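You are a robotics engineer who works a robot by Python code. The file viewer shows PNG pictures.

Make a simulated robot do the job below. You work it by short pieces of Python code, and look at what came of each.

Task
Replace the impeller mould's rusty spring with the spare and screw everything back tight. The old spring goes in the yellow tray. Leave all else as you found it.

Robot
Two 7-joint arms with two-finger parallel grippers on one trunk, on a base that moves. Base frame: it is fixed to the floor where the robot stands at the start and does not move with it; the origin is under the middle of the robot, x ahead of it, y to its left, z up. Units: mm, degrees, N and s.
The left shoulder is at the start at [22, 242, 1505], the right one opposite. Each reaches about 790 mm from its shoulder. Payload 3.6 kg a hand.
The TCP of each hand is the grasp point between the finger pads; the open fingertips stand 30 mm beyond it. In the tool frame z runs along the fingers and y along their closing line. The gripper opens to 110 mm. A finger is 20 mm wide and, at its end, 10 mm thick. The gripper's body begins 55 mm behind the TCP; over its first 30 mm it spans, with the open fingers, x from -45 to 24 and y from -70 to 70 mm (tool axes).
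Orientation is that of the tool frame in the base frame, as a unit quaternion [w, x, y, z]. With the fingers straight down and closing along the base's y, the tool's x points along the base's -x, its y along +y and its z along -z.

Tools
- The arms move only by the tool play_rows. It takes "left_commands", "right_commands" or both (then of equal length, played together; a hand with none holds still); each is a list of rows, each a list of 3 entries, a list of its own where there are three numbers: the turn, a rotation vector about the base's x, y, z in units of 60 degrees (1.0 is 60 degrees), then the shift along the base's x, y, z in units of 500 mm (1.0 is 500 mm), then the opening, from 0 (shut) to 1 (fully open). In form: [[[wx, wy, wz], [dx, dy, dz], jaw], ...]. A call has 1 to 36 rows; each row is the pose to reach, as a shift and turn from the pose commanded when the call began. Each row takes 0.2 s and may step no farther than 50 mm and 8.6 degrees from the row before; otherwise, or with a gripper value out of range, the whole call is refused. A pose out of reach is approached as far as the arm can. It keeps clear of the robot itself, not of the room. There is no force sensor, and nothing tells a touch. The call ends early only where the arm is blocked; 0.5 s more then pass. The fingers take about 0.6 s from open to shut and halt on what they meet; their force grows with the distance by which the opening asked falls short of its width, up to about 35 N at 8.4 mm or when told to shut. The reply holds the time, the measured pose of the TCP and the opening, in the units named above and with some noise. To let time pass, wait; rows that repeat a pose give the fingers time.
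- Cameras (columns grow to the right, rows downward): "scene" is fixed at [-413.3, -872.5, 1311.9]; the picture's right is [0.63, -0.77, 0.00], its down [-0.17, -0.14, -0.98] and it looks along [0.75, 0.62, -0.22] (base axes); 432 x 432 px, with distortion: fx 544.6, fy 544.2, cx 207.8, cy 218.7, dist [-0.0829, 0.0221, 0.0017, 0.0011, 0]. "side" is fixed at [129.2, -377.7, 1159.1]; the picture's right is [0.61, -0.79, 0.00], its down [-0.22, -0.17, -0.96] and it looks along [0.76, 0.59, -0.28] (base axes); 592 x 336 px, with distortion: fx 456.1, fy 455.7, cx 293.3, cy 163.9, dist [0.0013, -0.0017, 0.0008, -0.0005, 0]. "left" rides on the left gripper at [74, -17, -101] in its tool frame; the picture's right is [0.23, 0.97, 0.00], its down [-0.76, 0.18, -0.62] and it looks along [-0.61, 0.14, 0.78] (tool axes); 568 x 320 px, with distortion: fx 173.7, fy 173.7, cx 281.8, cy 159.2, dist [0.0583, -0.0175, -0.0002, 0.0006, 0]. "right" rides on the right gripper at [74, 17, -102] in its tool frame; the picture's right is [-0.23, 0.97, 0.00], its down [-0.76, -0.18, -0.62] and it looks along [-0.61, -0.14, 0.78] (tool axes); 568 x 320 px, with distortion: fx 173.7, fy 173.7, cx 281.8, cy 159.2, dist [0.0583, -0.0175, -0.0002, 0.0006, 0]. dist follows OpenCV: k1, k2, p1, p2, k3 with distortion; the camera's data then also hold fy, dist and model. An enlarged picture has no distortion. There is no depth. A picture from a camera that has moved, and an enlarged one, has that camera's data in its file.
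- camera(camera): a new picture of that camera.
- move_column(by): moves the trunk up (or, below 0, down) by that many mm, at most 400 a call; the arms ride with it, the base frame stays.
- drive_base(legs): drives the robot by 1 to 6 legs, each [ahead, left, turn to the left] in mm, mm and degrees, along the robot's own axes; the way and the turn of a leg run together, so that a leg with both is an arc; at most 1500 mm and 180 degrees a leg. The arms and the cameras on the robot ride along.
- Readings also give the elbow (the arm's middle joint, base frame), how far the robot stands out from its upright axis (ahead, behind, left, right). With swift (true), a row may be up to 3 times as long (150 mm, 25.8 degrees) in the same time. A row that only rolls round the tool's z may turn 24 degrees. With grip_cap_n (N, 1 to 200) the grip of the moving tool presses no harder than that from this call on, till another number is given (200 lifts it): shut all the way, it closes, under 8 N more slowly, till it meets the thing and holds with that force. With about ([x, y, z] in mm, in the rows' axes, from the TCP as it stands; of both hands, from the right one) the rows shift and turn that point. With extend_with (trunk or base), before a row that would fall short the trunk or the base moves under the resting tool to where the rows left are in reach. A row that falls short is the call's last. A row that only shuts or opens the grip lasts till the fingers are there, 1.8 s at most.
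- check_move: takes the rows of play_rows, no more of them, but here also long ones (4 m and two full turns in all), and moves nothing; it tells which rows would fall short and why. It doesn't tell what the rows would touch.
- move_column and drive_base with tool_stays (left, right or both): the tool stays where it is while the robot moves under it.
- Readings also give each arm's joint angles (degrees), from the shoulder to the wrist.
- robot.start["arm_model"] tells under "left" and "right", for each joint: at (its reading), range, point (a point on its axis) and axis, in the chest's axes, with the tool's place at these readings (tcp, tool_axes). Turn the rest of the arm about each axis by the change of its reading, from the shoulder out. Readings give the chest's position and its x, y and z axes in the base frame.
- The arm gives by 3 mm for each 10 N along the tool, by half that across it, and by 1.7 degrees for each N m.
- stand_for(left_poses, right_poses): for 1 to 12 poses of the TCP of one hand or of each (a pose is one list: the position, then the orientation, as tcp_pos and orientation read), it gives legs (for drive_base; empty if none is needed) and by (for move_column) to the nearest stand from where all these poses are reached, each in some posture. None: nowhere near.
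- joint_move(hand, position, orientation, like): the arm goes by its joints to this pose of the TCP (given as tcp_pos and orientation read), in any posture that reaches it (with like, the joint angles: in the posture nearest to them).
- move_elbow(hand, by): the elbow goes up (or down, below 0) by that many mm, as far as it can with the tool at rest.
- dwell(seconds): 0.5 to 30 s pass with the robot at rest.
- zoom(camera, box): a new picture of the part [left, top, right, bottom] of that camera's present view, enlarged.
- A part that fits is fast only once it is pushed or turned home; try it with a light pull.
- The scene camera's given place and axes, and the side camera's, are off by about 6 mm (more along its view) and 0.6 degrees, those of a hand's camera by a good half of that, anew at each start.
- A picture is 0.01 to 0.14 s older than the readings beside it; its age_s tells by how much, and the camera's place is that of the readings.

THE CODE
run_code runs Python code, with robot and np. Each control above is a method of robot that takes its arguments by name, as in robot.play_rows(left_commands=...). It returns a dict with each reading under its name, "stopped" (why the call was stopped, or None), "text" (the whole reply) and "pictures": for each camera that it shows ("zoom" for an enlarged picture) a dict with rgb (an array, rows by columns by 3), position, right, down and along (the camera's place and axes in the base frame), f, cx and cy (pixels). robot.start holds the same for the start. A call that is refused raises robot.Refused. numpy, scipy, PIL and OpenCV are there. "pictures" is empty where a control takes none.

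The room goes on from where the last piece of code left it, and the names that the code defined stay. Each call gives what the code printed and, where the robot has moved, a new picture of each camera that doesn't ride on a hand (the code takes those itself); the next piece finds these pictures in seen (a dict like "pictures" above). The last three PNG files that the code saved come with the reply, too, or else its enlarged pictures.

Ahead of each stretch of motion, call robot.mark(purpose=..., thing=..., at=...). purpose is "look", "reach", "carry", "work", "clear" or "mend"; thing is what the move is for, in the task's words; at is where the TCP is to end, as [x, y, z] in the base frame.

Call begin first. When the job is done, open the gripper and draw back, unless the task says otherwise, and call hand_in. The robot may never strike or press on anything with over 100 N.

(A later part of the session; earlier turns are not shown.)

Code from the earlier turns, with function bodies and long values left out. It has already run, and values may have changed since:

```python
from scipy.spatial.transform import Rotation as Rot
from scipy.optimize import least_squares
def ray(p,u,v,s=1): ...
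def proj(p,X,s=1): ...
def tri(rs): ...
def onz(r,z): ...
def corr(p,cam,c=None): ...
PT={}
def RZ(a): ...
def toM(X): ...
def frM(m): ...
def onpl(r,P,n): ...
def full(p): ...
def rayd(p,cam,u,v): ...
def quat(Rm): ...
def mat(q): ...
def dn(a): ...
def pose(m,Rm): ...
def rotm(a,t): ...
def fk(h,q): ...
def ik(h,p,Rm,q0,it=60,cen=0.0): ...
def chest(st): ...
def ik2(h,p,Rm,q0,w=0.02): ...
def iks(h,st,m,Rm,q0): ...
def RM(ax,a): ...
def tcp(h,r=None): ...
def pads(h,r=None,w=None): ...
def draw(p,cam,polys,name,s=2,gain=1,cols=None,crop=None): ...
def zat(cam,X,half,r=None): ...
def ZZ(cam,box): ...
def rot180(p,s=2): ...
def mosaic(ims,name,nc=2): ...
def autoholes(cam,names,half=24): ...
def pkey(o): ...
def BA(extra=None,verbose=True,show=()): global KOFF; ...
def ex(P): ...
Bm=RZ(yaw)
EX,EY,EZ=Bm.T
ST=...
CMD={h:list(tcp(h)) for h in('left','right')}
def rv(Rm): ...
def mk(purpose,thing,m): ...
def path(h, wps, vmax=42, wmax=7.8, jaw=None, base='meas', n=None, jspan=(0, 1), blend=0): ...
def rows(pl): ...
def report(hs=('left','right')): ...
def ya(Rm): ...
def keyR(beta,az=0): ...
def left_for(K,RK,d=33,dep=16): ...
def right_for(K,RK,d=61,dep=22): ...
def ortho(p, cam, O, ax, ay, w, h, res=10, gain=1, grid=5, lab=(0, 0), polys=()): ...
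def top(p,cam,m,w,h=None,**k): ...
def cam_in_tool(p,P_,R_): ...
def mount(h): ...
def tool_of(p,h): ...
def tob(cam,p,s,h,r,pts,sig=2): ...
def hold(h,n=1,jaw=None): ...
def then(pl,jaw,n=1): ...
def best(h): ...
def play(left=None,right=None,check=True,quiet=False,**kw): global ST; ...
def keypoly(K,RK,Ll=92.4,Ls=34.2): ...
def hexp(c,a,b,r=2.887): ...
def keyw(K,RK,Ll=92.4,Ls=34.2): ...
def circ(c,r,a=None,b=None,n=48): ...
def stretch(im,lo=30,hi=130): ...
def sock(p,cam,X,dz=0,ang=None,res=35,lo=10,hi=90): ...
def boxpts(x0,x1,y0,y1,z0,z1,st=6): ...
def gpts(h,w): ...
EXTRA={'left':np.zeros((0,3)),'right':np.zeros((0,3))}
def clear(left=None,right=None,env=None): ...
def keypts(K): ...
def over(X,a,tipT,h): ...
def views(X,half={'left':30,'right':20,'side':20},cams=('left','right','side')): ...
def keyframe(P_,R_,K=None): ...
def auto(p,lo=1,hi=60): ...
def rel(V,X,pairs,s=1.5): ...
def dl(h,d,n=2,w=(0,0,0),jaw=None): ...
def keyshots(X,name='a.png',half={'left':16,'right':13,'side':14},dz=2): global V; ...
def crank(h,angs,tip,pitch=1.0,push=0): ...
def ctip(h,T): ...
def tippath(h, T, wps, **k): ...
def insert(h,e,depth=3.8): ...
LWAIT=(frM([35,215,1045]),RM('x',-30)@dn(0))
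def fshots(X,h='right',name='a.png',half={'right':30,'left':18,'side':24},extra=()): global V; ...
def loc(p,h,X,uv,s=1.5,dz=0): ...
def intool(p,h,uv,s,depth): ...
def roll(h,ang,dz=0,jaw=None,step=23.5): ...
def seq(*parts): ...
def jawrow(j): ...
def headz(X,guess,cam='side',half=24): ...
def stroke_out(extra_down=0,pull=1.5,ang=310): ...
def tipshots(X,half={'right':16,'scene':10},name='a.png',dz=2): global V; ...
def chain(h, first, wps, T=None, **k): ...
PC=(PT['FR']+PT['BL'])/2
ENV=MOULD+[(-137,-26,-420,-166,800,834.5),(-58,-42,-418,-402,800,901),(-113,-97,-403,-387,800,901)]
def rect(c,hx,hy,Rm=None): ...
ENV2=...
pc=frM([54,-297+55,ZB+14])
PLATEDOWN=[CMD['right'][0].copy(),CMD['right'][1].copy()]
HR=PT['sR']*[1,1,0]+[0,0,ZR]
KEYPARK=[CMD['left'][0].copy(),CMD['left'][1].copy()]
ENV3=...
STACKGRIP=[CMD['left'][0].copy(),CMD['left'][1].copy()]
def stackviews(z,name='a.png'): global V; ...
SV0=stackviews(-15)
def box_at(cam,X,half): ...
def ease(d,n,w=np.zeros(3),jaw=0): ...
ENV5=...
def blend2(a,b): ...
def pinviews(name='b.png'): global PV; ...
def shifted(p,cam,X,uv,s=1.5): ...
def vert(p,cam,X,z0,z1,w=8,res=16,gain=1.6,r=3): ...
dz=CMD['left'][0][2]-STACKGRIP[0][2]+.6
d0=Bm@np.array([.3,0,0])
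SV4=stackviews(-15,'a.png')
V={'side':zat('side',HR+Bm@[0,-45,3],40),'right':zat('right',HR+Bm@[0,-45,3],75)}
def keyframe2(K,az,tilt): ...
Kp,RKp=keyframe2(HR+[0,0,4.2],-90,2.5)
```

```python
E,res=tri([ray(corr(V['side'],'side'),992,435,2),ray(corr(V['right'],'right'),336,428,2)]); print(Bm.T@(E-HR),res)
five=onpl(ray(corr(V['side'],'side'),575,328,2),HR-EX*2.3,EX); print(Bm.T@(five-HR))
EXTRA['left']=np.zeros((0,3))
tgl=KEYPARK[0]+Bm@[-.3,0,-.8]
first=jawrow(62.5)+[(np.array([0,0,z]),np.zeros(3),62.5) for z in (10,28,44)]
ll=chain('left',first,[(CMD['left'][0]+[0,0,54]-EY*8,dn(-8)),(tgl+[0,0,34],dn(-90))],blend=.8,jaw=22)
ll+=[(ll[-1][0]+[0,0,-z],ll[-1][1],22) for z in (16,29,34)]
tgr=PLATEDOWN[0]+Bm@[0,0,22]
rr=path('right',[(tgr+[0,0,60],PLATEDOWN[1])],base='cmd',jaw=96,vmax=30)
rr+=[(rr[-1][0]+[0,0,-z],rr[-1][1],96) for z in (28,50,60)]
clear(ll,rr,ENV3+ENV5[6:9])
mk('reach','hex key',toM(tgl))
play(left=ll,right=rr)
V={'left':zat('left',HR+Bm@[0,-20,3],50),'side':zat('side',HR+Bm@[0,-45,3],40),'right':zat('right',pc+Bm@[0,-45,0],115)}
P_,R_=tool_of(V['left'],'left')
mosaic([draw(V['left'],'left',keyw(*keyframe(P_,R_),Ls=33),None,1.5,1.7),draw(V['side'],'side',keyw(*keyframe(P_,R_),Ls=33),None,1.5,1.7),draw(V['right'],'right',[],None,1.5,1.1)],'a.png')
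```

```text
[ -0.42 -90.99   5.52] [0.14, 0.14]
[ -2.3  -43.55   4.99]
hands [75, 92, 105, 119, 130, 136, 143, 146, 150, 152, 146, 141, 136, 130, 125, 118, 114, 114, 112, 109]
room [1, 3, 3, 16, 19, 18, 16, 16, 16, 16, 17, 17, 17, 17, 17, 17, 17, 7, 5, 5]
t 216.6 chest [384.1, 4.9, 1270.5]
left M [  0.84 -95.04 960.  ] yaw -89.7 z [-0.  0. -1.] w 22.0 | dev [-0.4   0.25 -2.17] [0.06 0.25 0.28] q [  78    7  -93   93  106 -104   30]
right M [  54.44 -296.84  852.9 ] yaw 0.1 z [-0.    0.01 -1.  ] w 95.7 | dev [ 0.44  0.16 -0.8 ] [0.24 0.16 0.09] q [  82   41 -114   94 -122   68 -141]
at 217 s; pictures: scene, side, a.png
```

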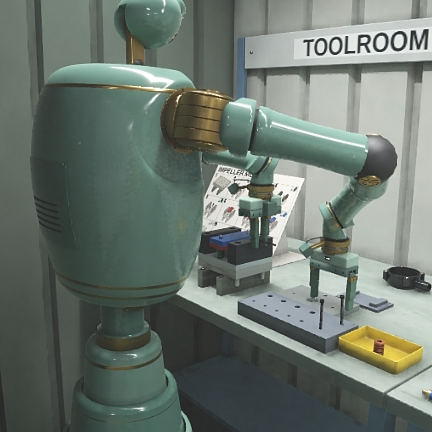

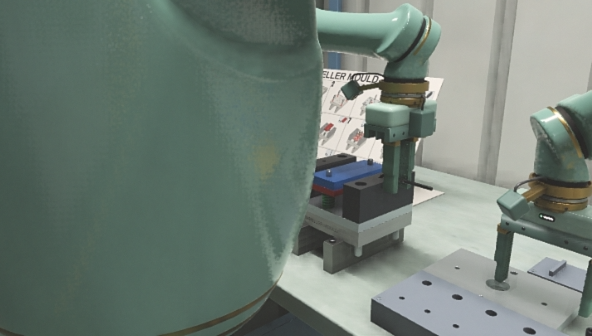

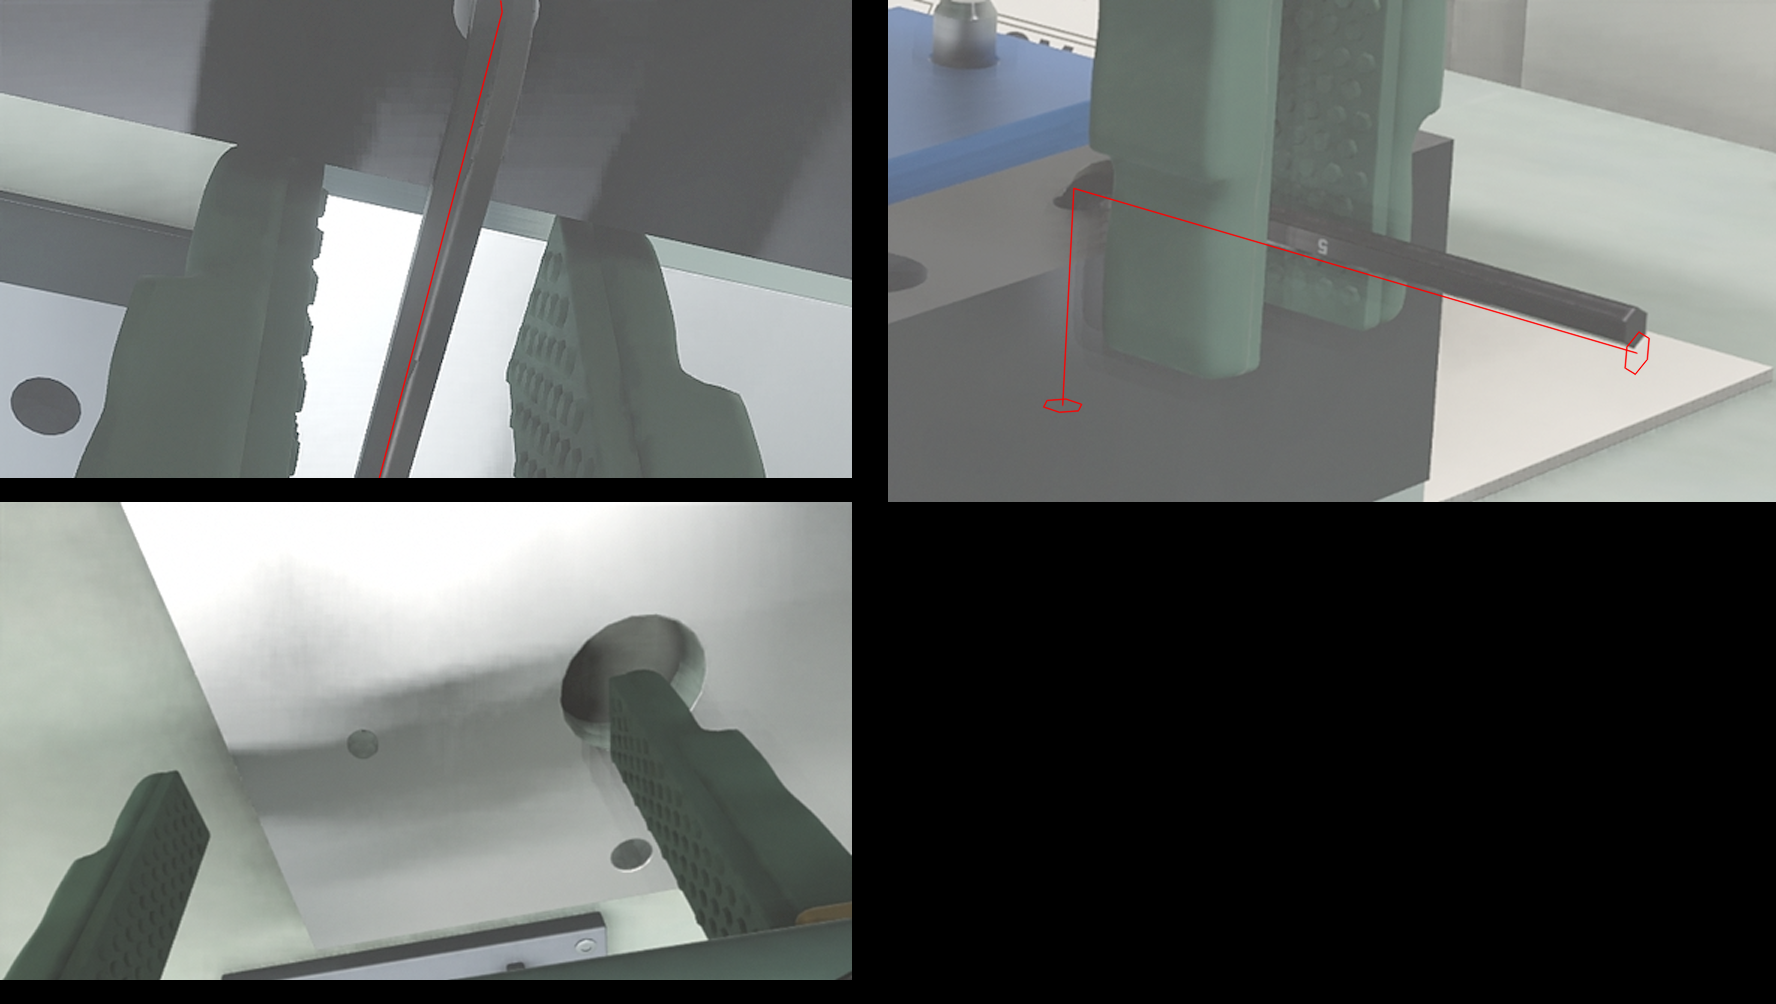

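```python
c=intool(V['right'],'right',(633,178),1.5,38.3); c2=intool(V['right'],'right',(362.5,242),1.5,38.3); c3=intool(V['right'],'right',(631.5,352),1.5,38.3); print(c,c2,c3)
KL=np.array([32.1,-.6,13.2]); TIP=KL+[0,0,33]
mk('reach','hex key',toM(CMD['left'][0]))
play(left=jawrow(0)); EXTRA['left']=keypts(KL)
first=[(np.array([0,0,z]),np.zeros(3),0) for z in (5,18,34,48)]
ll=chain('left',first,[(CMD['left'][0]+[0,0,70]+EY*25,dn(-82)),LWAIT],blend=.8)
clear(ll,None,ENV3[:5])
if 2<ST['left_width']<7:
    mk('carry','hex key',toM(LWAIT[0]))
    play(left=ll)
V={'left':zat('left',CMD['left'][0]+CMD['left'][1]@KL,70),'side':ZZ('side',[300,130,430,225])}
P_,R_=tool_of(V['left'],'left')
mosaic([draw(V['left'],'left',keyw(*keyframe(P_,R_),Ls=33),None,1.5,1.7),blend2(SV0['side'],V['side'])],'a.png')
```

```text
[ 3.56 56.03 38.3 ] [ 1.94 -6.88 38.3 ] [-47.29  55.57  38.3 ]
t 217.1 chest [384.2, 4.8, 1270.5]
left M [  1.01 -94.39 960.6 ] yaw -90.0 z [ 0. -0. -1.] w 3.8 | dev [-0.23  0.89 -1.57] [-0.07 -0.09  0.03] q [  78    7  -93   94  106 -104   30]
hands [84, 84, 86, 91, 105, 129, 153, 178, 204, 230, 258, 286, 315, 344, 369, 393, 417, 428]
room [0, 0, 8, 22, 33, 45, 46, 47, 48, 47, 48, 51, 60, 72, 87, 103, 120, 128]
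t 221.1 chest [385.6, 5.1, 1269.5]
left M [  35.34  216.09 1044.3 ] yaw 0.1 z [-0.   -0.5  -0.86] w 3.8 | dev [ 0.34  1.09 -0.7 ] [-0.09  0.3   0.08] q [ 78  70 -81 108 131 -81  56]
at 221 s; pictures: scene, side, a.png
```

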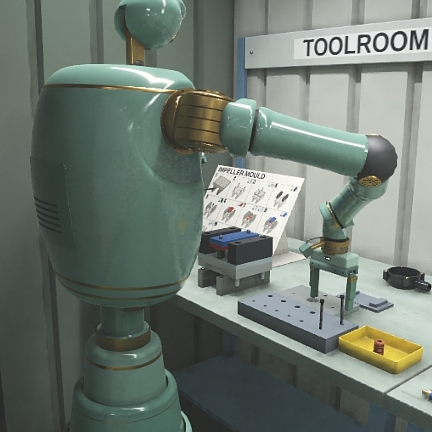

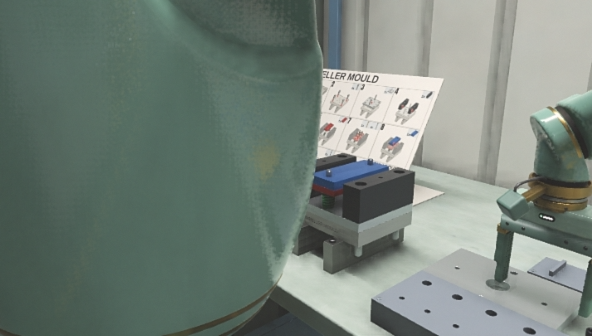

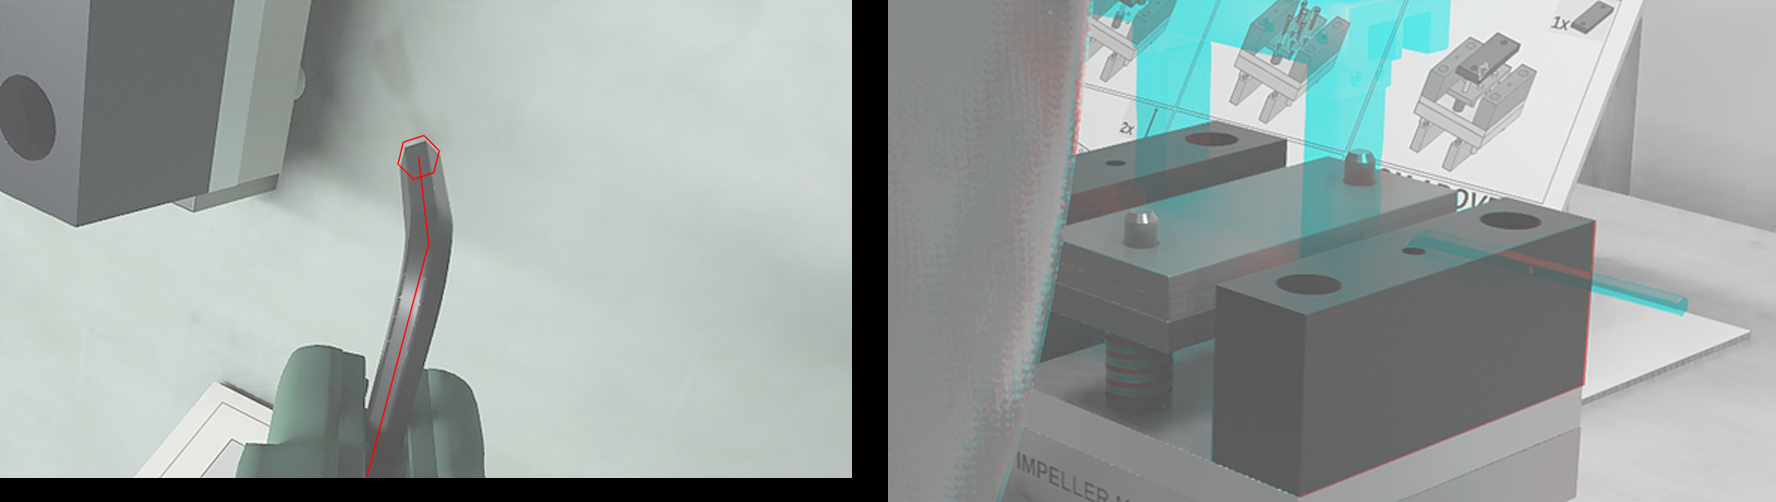

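```python
mk('reach','top plate',toM(PLATEDOWN[0]))
play(right=then(dl('right',[-2.3,1.0,-20.8],3,jaw=94),0))
EXTRA['right']=boxpts(-66,66,-40,150,17,31,8)
Rp=dn(0); g0=CMD['right'][0]
tg=PC+Bm@[0,-55.6,17.4+16]
first=[(np.array([0,0,z]),np.zeros(3),0) for z in (4,12,26,48)]
pl=chain('right',first,[(frM([48,-285,1000]),Rp),(frM([20,-190,1008]),Rp),(tg+[0,0,14],Rp)],vmax=30,blend=1.2)
pl+=[(pl[-1][0]+[0,0,-z],pl[-1][1],0) for z in (8,14)]
clear(None,pl,ENV2)
if 75<ST['right_width']<84:
    mk('carry','top plate',toM(tg))
    play(right=pl)
def plateviews(dz,name='a.png'):
    global V
    V={'right':zat('right',PC+Bm@[0,-20,dz],125),'side':zat('side',PC+Bm@[0,-30,0],65),'left':zat('left',PC+Bm@[0,60,0],110),'scene':zat('scene',PC,42)}
    mosaic([draw(V[c],c,[rect(PC+[0,0,dz],66,95),circ(PC+[0,0,dz],16)],None,1.5 if c!='scene' else 1.15,1.3) for c in V],name)
plateviews(15)
```

```text
t 223.0 chest [385.3, 5.1, 1269.5]
right M [  50.45 -295.84  833.  ] yaw 0.1 z [-0.01  0.01 -1.  ] w 78.8 | dev [-1.25  0.16  0.1 ] [0.23 0.27 0.09] q [  79   40 -115   91 -122   66 -140]
hands [385, 381, 375, 366, 358, 347, 337, 327, 310, 285, 256, 228, 199, 170, 141, 112, 99, 101, 103]
room [12, 12, 12, 19, 33, 62, 59, 54, 45, 33, 33, 34, 25, 24, 23, 22, 21, 13, 7]
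t 227.3 chest [386.1, 5.3, 1269.5]
right M [  2.4  -55.58 989.2 ] yaw 0.2 z [-0. -0. -1.] w 78.8 | dev [ 1.63  0.34 -0.29] [-0.25  0.2   0.21] q [  95   10 -106  100 -119   89 -116]
at 227 s; pictures: scene, side, a.png
```

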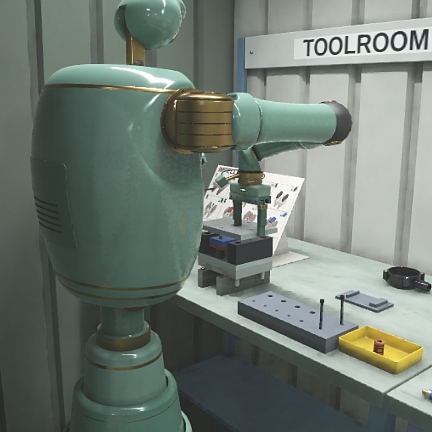

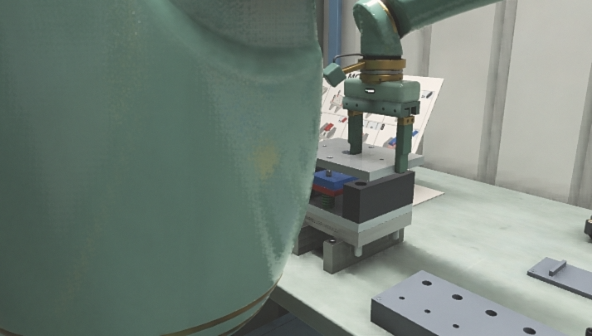

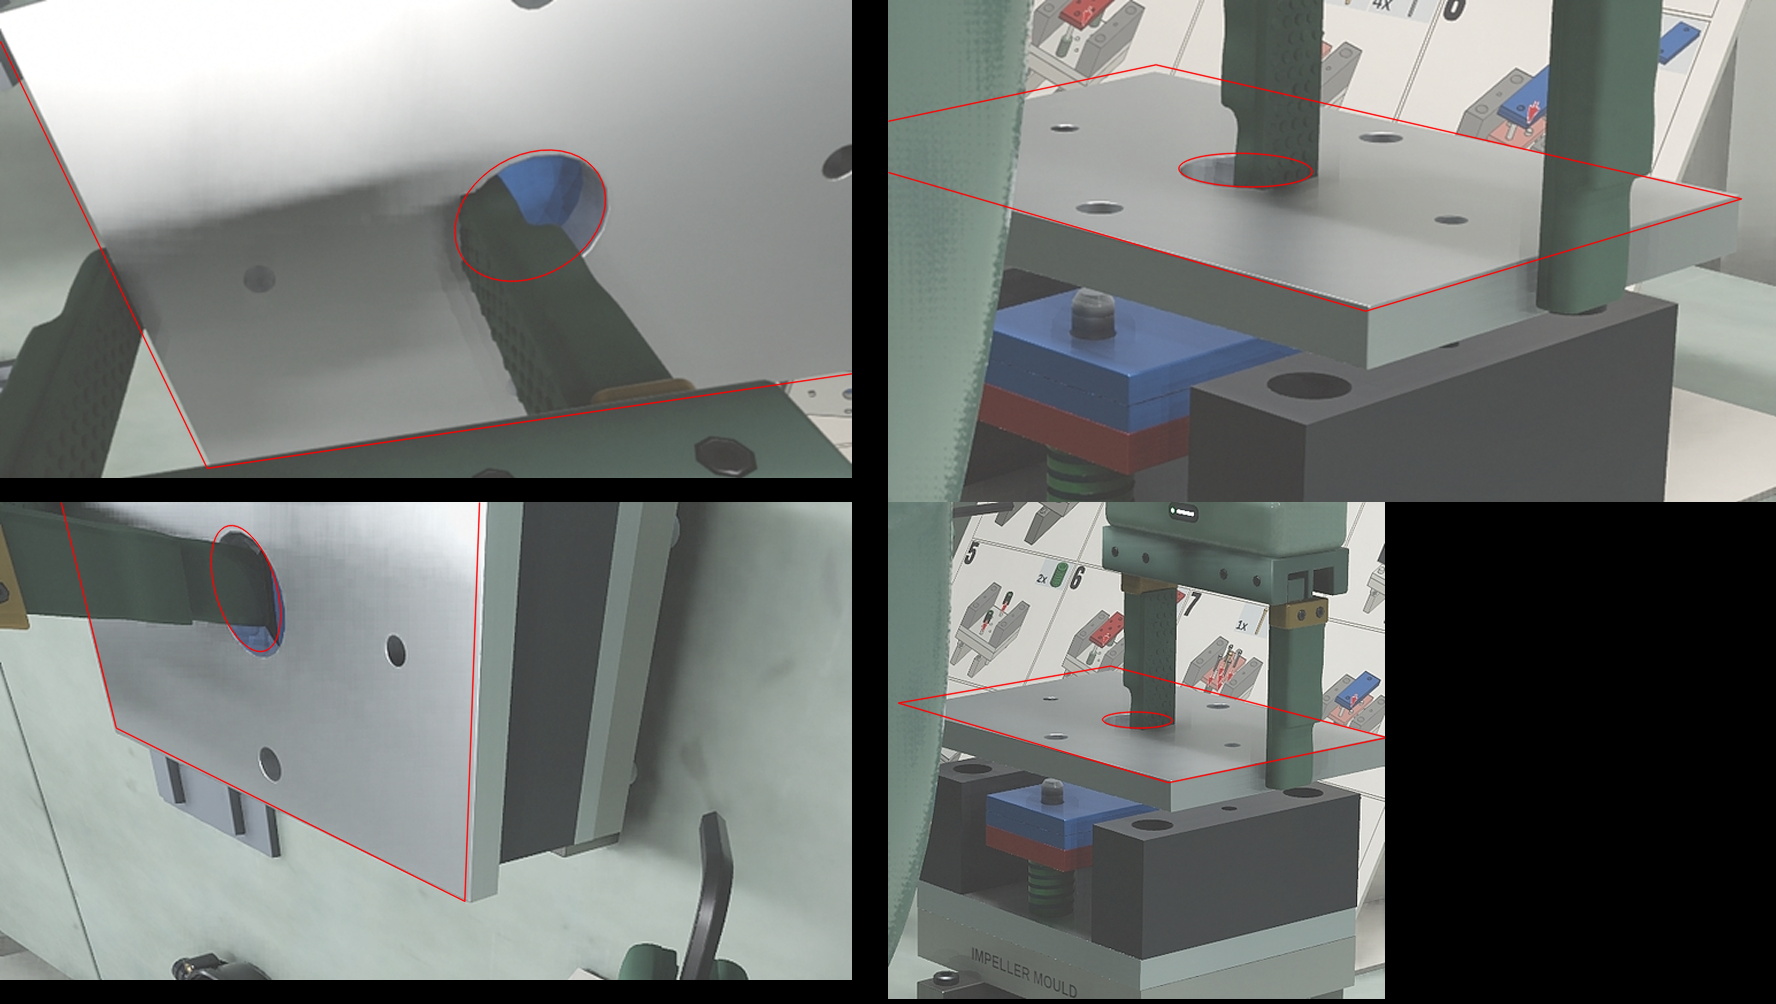

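```python
PL=dict(FR=[-66,-95],BR=[66,-95],BL=[66,95],FL=[-66,95],hF=[-50,0],hB=[50,0],sL=[0,63],sR=[0,-63])
items=[('side','FR'),('side','BR'),('side','BL'),('side','hF'),('side','hB'),('side','sL'),('side','sR'),('left','sL'),('left','hB'),('left','BL'),('left','FL'),('left','hF')]
def ppt(n,dz=0): return PC+Bm@np.r_[PL[n],dz]
zz=[zat(c,ppt(n,15),14 if c=='side' else 18) for c,n in items]
extra=[('left',frM([66.8,79.7,888])),('left',frM([-65.2,79.7,888])),('left',frM([66.8,79.7,850]))]
ze=[zat(c,X,18) for c,X in extra]
mosaic([draw(p,c,[ppt(n,15)[None]],None,1,1.2)[:320,:568] for p,(c,n) in zip(zz,items)]+[draw(p,c,[X[None]],None,1,1.5)[:320,:568] for p,(c,X) in zip(ze,extra)],'a.png',3)
print([proj(corr(p,c),ppt(n,15))[0].round(1).tolist() for p,(c,n) in zip(zz,items)])
```

```text
[[310.6, 179.0], [302.3, 170.2], [310.8, 173.4], [301.1, 171.8], [299.6, 181.5], [302.6, 175.7], [301.8, 177.4], [295.7, 164.8], [288.4, 166.8], [285.0, 165.1], [303.9, -622.7], [296.0, -521.1]]
at 227 s; pictures: a.png
```

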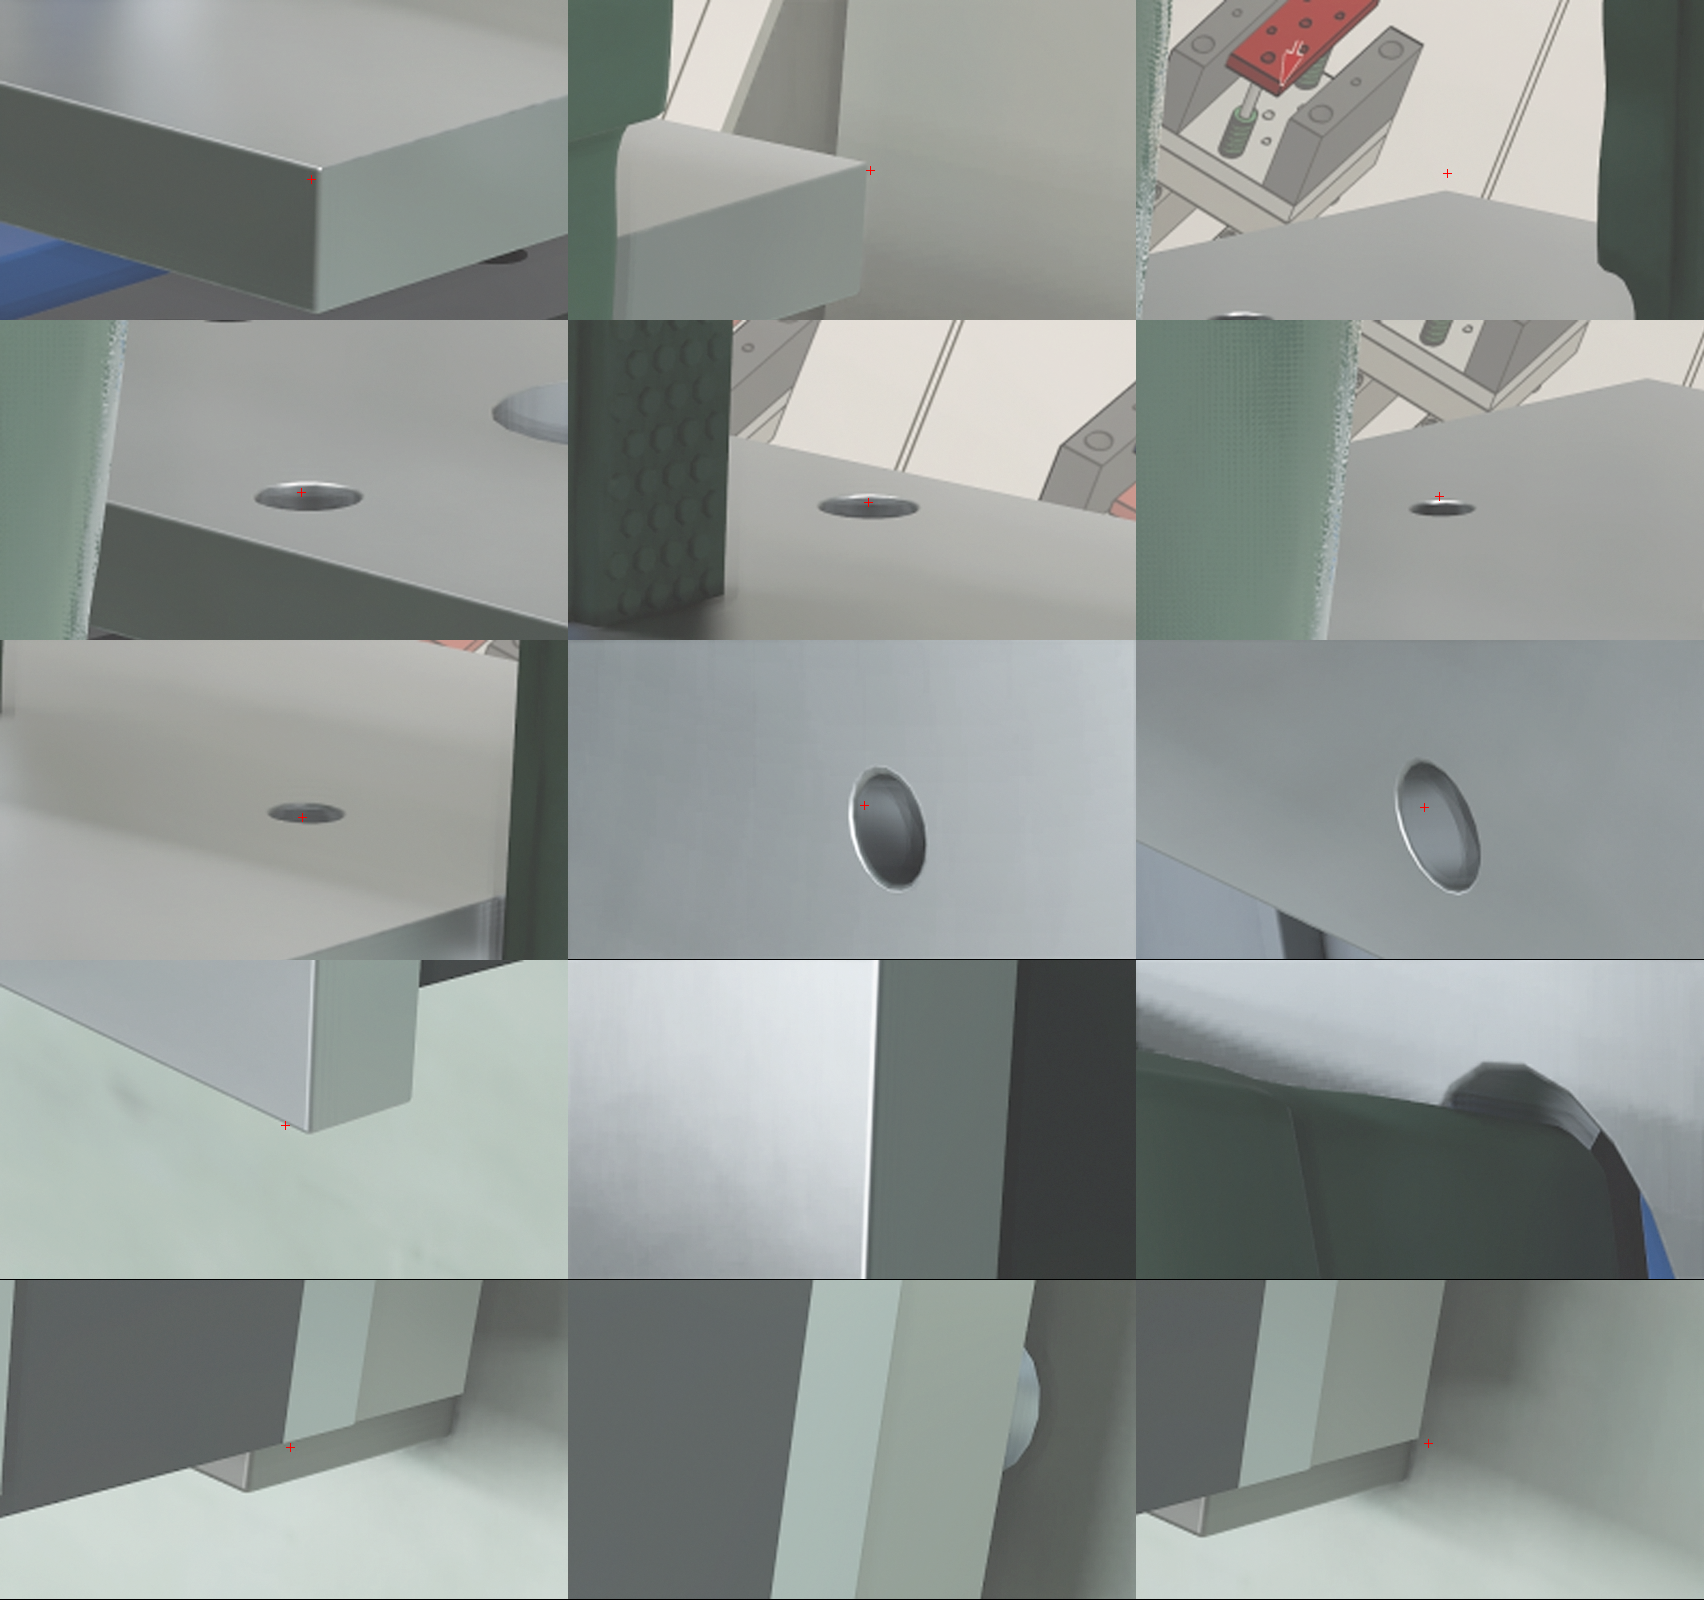

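```python
P0={n:(PT[n] if n not in('sL','sR') else PT[n]-[0,0,6]) for n in PL}
def fitplate(obs):
    def f(x):
        Rr=Bm@Rot.from_rotvec(np.radians(x[3:])).as_matrix()@Bm.T
        return np.concatenate([(proj(corr(p,c),PC+Bm@x[:3]+Rr@(P0[n]-PC))[0]-uv)/sg for p,c,n,uv,sg in obs])
    s=least_squares(f,np.r_[0,0,10.,0,0,0]); print('fit',s.x,'res',s.fun.round(1),'sd',np.sqrt(np.diag(np.linalg.inv(s.jac.T@s.jac)))); return s.x
uvs=[(319,170),(299,162),(310,190),(308.5,176.5),(300.5,186.5),(306.5,188),(306.5,173.5),(319.5+4,189+2),(302+4,186.5+2),(310+4,173+2)]
x=fitplate([(p,c,n,np.array(uv),1 if c=='side' else 5) for p,(c,n),uv in zip(zz,items,uvs)])
```

```text
fit [ 1.71  0.98 13.94 -0.76 -0.01  0.17] res [ 0.4 -0.8  1.1  0.2  0.9 -0.6 -0.3  0.6 -0.1 -0.1 -1.7  0.  -0.4  0.4  0.6  0.3  0.7 -0.  -0.5  0. ] sd [0.15 0.13 0.06 0.04 0.05 0.03]
at 227 s; pictures: none, as the robot has not moved
```

```python
w=Bm@np.array([.72,0,-.15]); r=PC+[0,0,14]-CMD['right'][0]
d0=Bm@np.array([-1.6,-.95,0])+r-Rot.from_rotvec(np.radians(w)).apply(r)
mk('carry','top plate',toM(CMD['right'][0]+d0)-[0,0,14.6])
play(right=[(d0+[0,0,-z],w,0) for z in (1,4,7,10,12.5,14.6)])
zz=[zat(c,ppt(n,0),14 if c=='side' else 18) for c,n in items[:10]]
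ze=[zat('right',ppt('sR'),14),zat('right',ppt('hF'),14)]
mosaic([draw(p,c,[P0[n][None]],None,1,1.2)[:320,:568] for p,(c,n) in zip(zz,items)]+[draw(p,'right',[],None,1,1.5)[:320,:568] for p in ze],'a.png',3)
```

```text
t 228.7 chest [385.5, 5.4, 1269.5]
right M [ -0.17 -56.94 975.5 ] yaw -0.0 z [-0.    0.01 -1.  ] w 78.8 | dev [0.79 0.17 1.31] [-0.05  0.18  0.13] q [  93   11 -107  100 -120   87 -115]
at 229 s; pictures: scene, side, a.png
```

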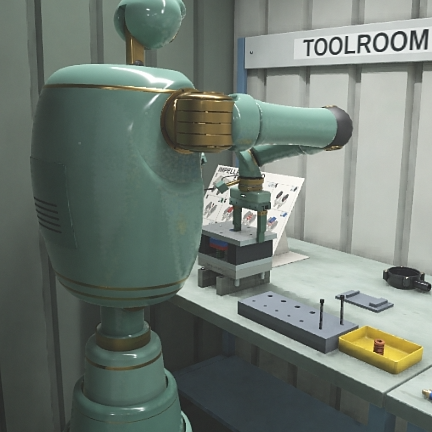

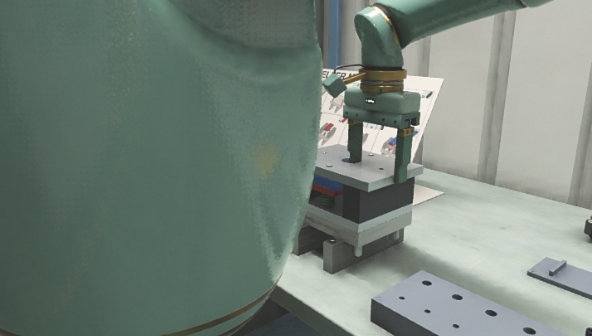

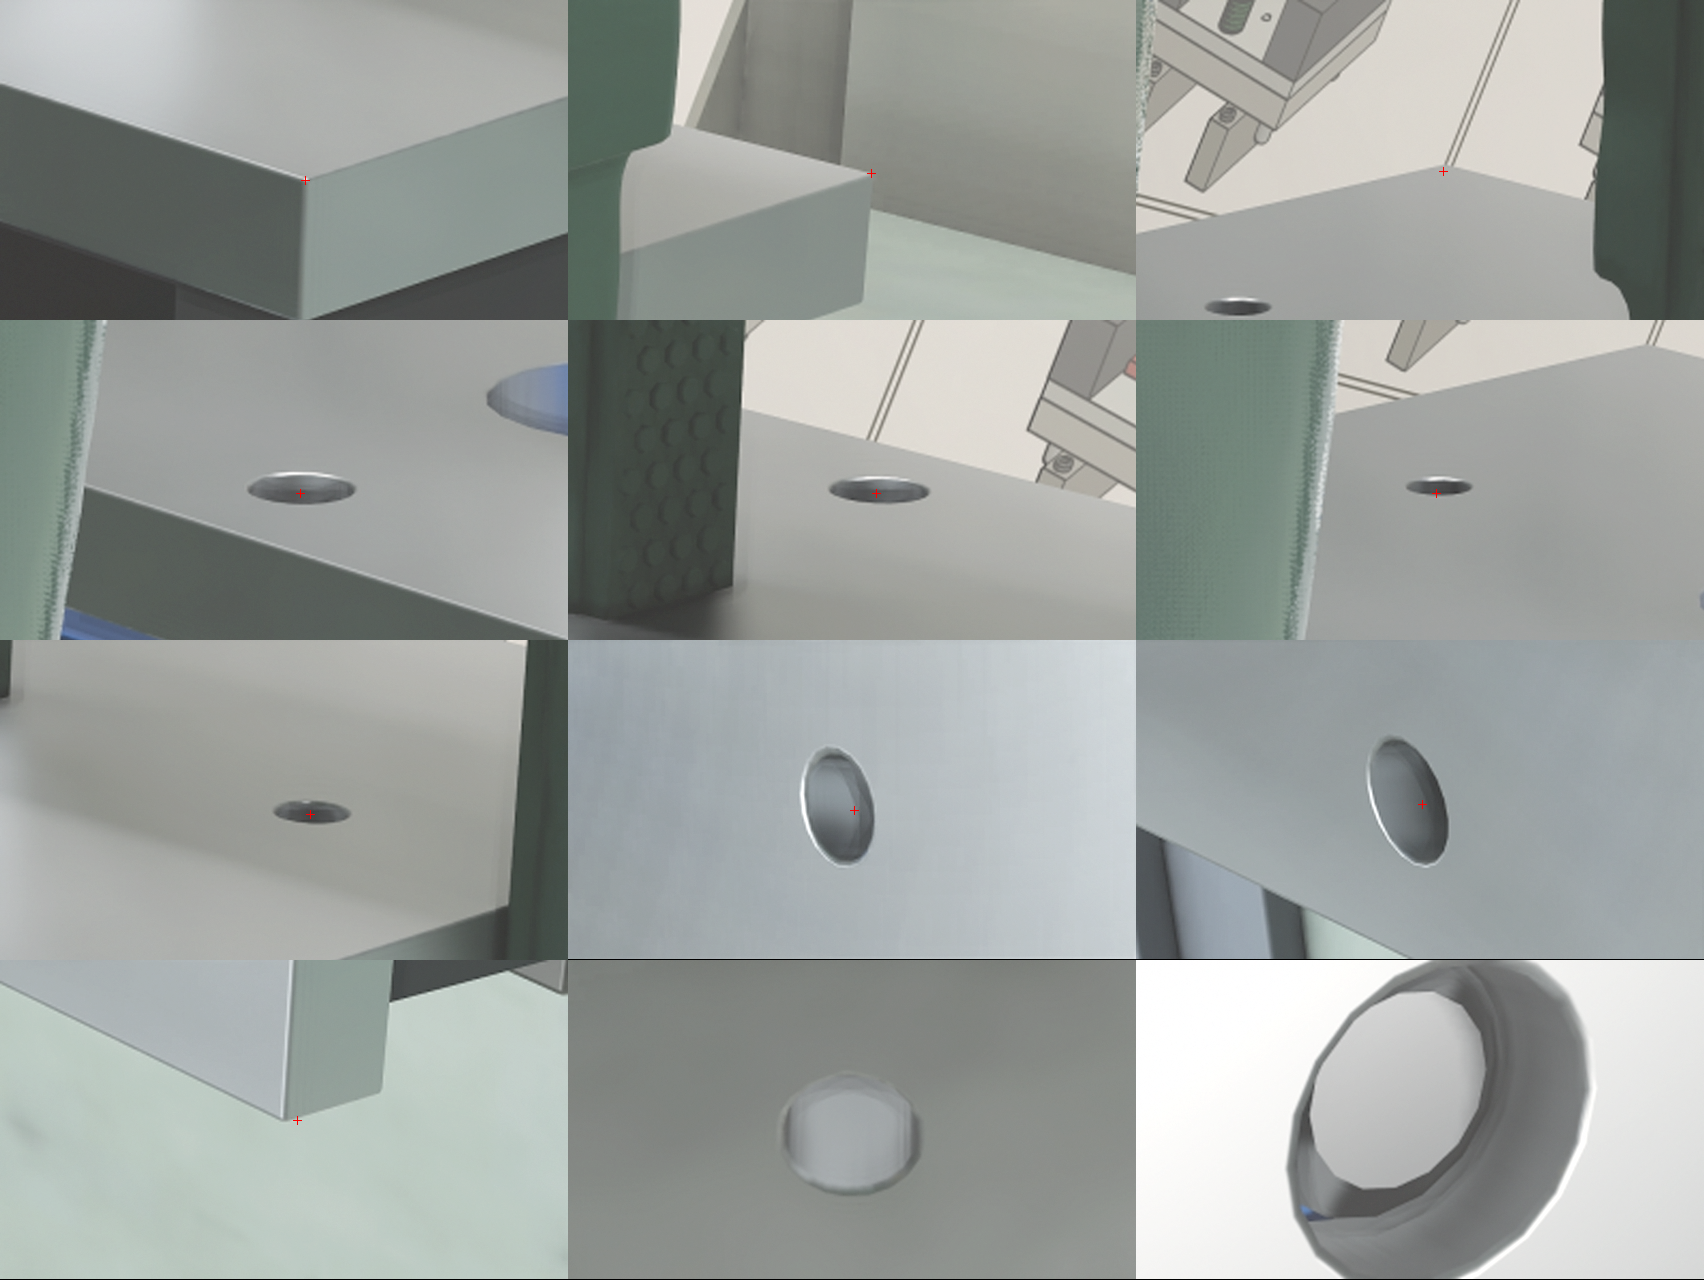

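```python
ims=[];LV={}
for n in('s1','s2'):
    for c,hf in(('scene',20),('left',18)):
        z=zat(c,PT[n]+[0,0,35],hf); LV[n,c]=z
        im,ax=vert(z,c,PT[n],826,908,w=13,res=10,gain=1.4); ims.append(im); print(n,c,ax)
mosaic(ims,'a.png',4)
```

```text
s1 scene [ 0.63 -0.78  0.  ]
s1 left [-0.99  0.1   0.  ]
s2 scene [ 0.59 -0.8   0.  ]
s2 left [-1.    0.02  0.  ]
at 229 s; pictures: a.png
```

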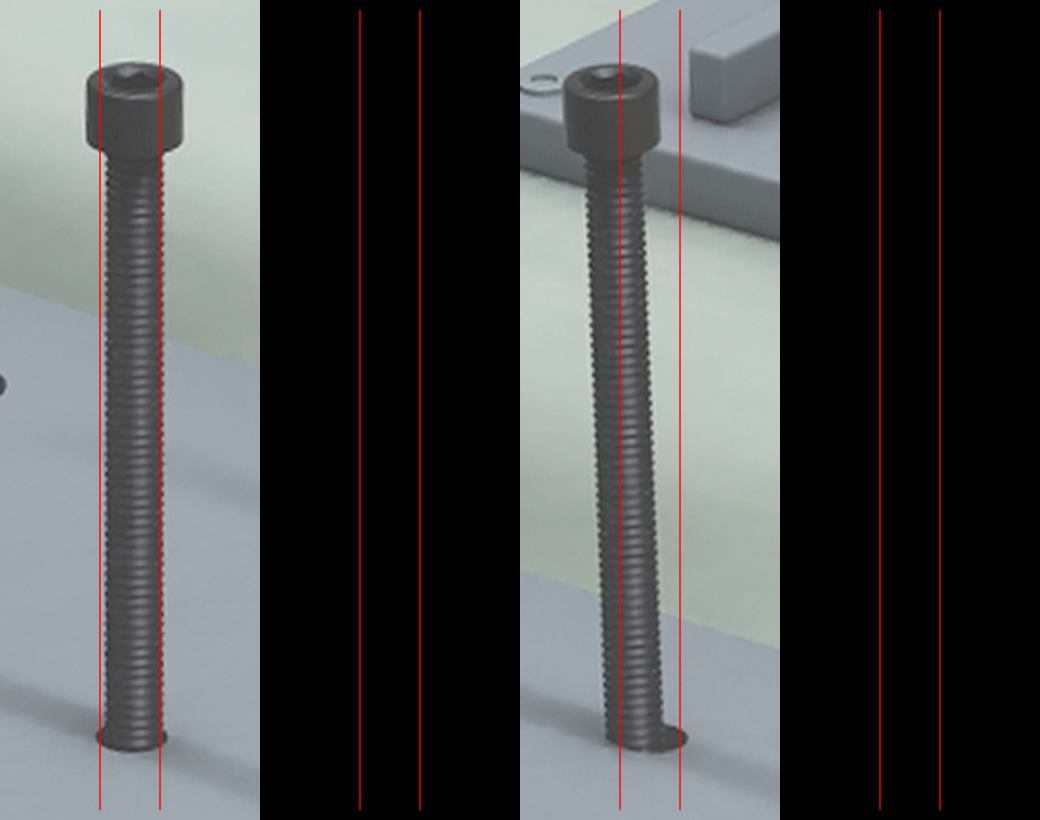

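```python
EXTRA['right']=np.zeros((0,3))
mk('clear','top plate',toM(CMD['right'][0])+[0,0,26])
play(right=jawrow(95)+[(np.array([0,0,z]),np.zeros(3),95) for z in(9,26)],quiet=True)
zz=[zat(c,ppt(n,0),14 if c=='side' else 18) for c,n in items[:7]]
mosaic([draw(p,c,[P0[n][None]],None,1,1.2)[:320,:568] for p,(c,n) in list(zip(zz,items))[1:]],'b.png',3)
H1=PT['s1']+[0,0,66]; tg=H1+Bm@[0,-.7,30+5]
pl=path('right',[(frM([-20,-170,1008]),dn(-15)),(tg+[0,0,26],dn(-51))],base='cmd',blend=1,jaw=26,jspan=(.1,.8))
pl+=[(pl[-1][0]+[0,0,-z],pl[-1][1],26) for z in (16,26)]
clear(None,pl,ENV)
mk('reach','left screw',toM(tg))
play(right=pl)
V={'right':zat('right',H1-[0,0,25],45),'scene':zat('scene',H1,18)}
P_,R_=tool_of(V['right'],'right'); r_={'right_tcp_pos':P_,'right_orientation':quat(R_),'right_width':ST['right_width']}
mosaic([draw(V[c],c,pads('right',r_)+[np.array([PT['s1'],H1]),circ(H1,5),circ(PT['s1'],3.65)],None,1.5,1.6) for c in V],'a.png'); print(Bm.T@(P_-H1))
```

```text
hands [204, 242, 279, 317, 355, 394, 425, 456, 488, 503, 504, 504]
room [15, 18, 23, 58, 99, 107, 74, 47, 34, 31, 15, 5]
t 232.8 chest [385.5, 5.0, 1269.1]
right M [-105.24 -396.09  935.6 ] yaw -50.9 z [ 0.  0. -1.] w 26.6 | dev [-0.69 -0.19  0.04] [0.   0.   0.13] q [  90   80 -118  134 -137   80  -94]
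[ 0.2  -1.92 35.92]
at 233 s; pictures: scene, side, b.png, a.png
```

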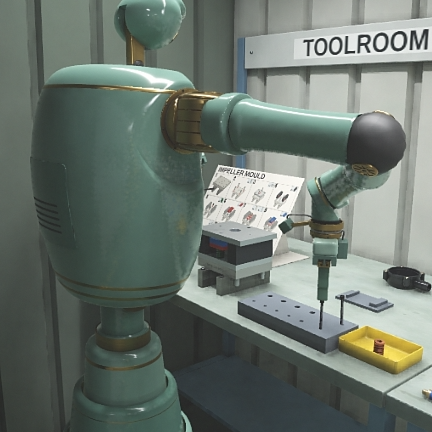

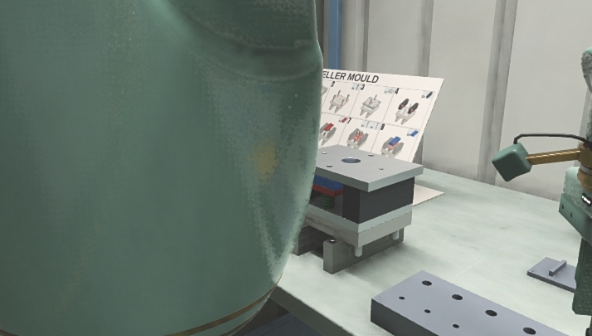

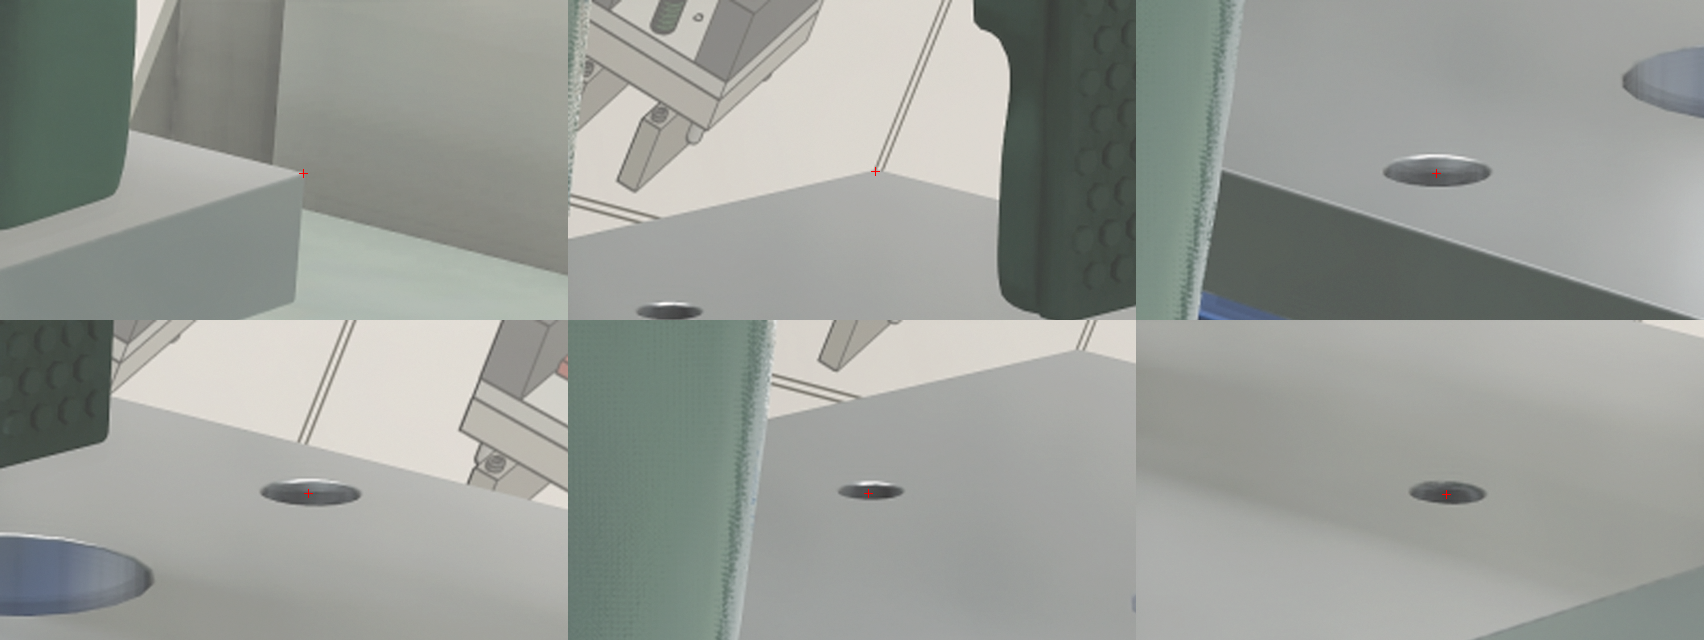

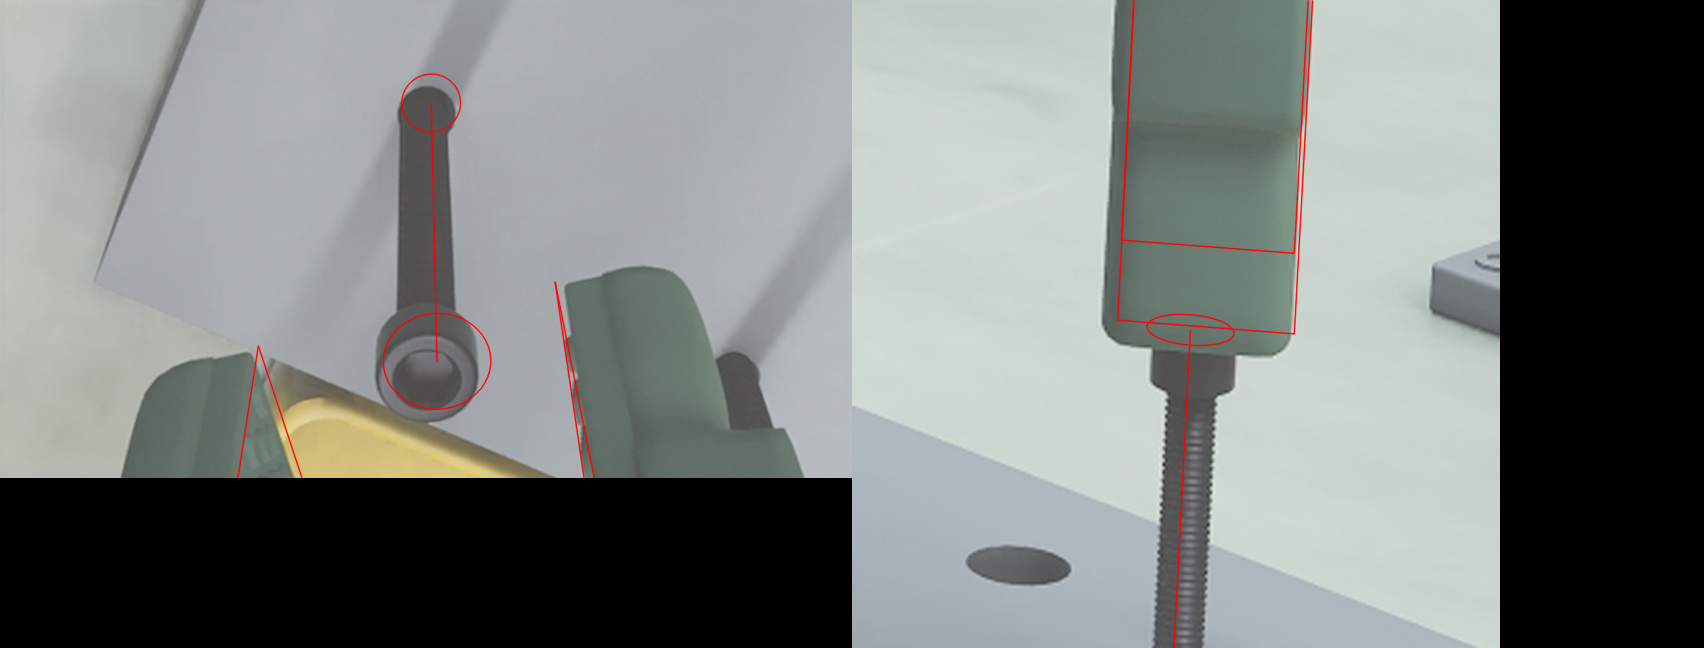

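```python
c=intool(V['right'],'right',(427,378),1.5,35.3); print(c)
d0=CMD['right'][1]@np.array([c[0],c[1],0])+[0,0,-11.5]
mk('reach','left screw',toM(CMD['right'][0]+d0))
play(right=[(d0*f,np.zeros(3),j) for f,j in((.5,22),(1,17),(1,0))])
STIP=np.array([0,0,119.8]); EXTRA['right']=np.linspace([0,0,24],STIP,20)
HLp=PT['sL']-[0,0,6]; HRp=PT['sR']-[0,0,6]
first=[(np.array([0,0,z]),np.zeros(3),0) for z in (6,20,40,62)]
mk('carry','left screw',toM(CMD['right'][0])+[0,0,62])
play(right=first,quiet=True)
LV['s2','right']=zat('right',PT['s2']+[0,0,35],45)
tg=HLp+Bm@[0,-.6,5]
pl=tippath('right',STIP,[(frM([-85,-300,950]),dn(-35)),(frM([-45,-150,985]),dn(-5)),(tg+[0,0,22],dn(42))],blend=1)
pl+=[(pl[-1][0]+[0,0,-z],pl[-1][1],0) for z in (11,19,22)]
clear(None,pl,ENV[:3])
if 7<ST['right_width']<11:
    mk('carry','left screw',toM(tg)+[0,0,120])
    play(right=pl)
tipshots(HLp,half={'right':16,'side':12,'left':22})
im,ax=vert(LV['s2','right'],'right',PT['s2'],826,908,w=13,res=10,gain=1.5); print(ax); mosaic([im,draw(LV['s2','right'],'right',[],None,1.5,1.5)],'b.png')
```

```text
[ 0.49 -0.14 35.3 ]
t 234.0 chest [385.6, 5.0, 1269.1]
right M [-104.84 -394.58  924.7 ] yaw -50.9 z [ 0.  0. -1.] w 8.8 | dev [0.12 1.02 0.64] [0.   0.   0.13] q [  88   79 -118  133 -138   78  -92]
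hands [488, 463, 439, 408, 370, 333, 295, 256, 219, 183, 150, 118, 90, 78, 74, 72, 72]
room [47, 66, 97, 108, 108, 108, 74, 44, 27, 27, 27, 27, 26, 26, 15, 7, 4]
t 239.0 chest [385.5, 5.0, 1270.0]
right M [   1.08   64.69 1080.2 ] yaw 41.8 z [-0. -0. -1.] w 8.8 | dev [ 0.36  2.45 -0.71] [-0.05  0.1  -0.18] q [ 106  -10 -102   79 -104   94 -163]
right [430.02 233.92]
side [449.89 282.27]
left [450.02 242.12]
[-0.69 -0.73  0.  ]
at 239 s; pictures: scene, side, a.png, b.png
```

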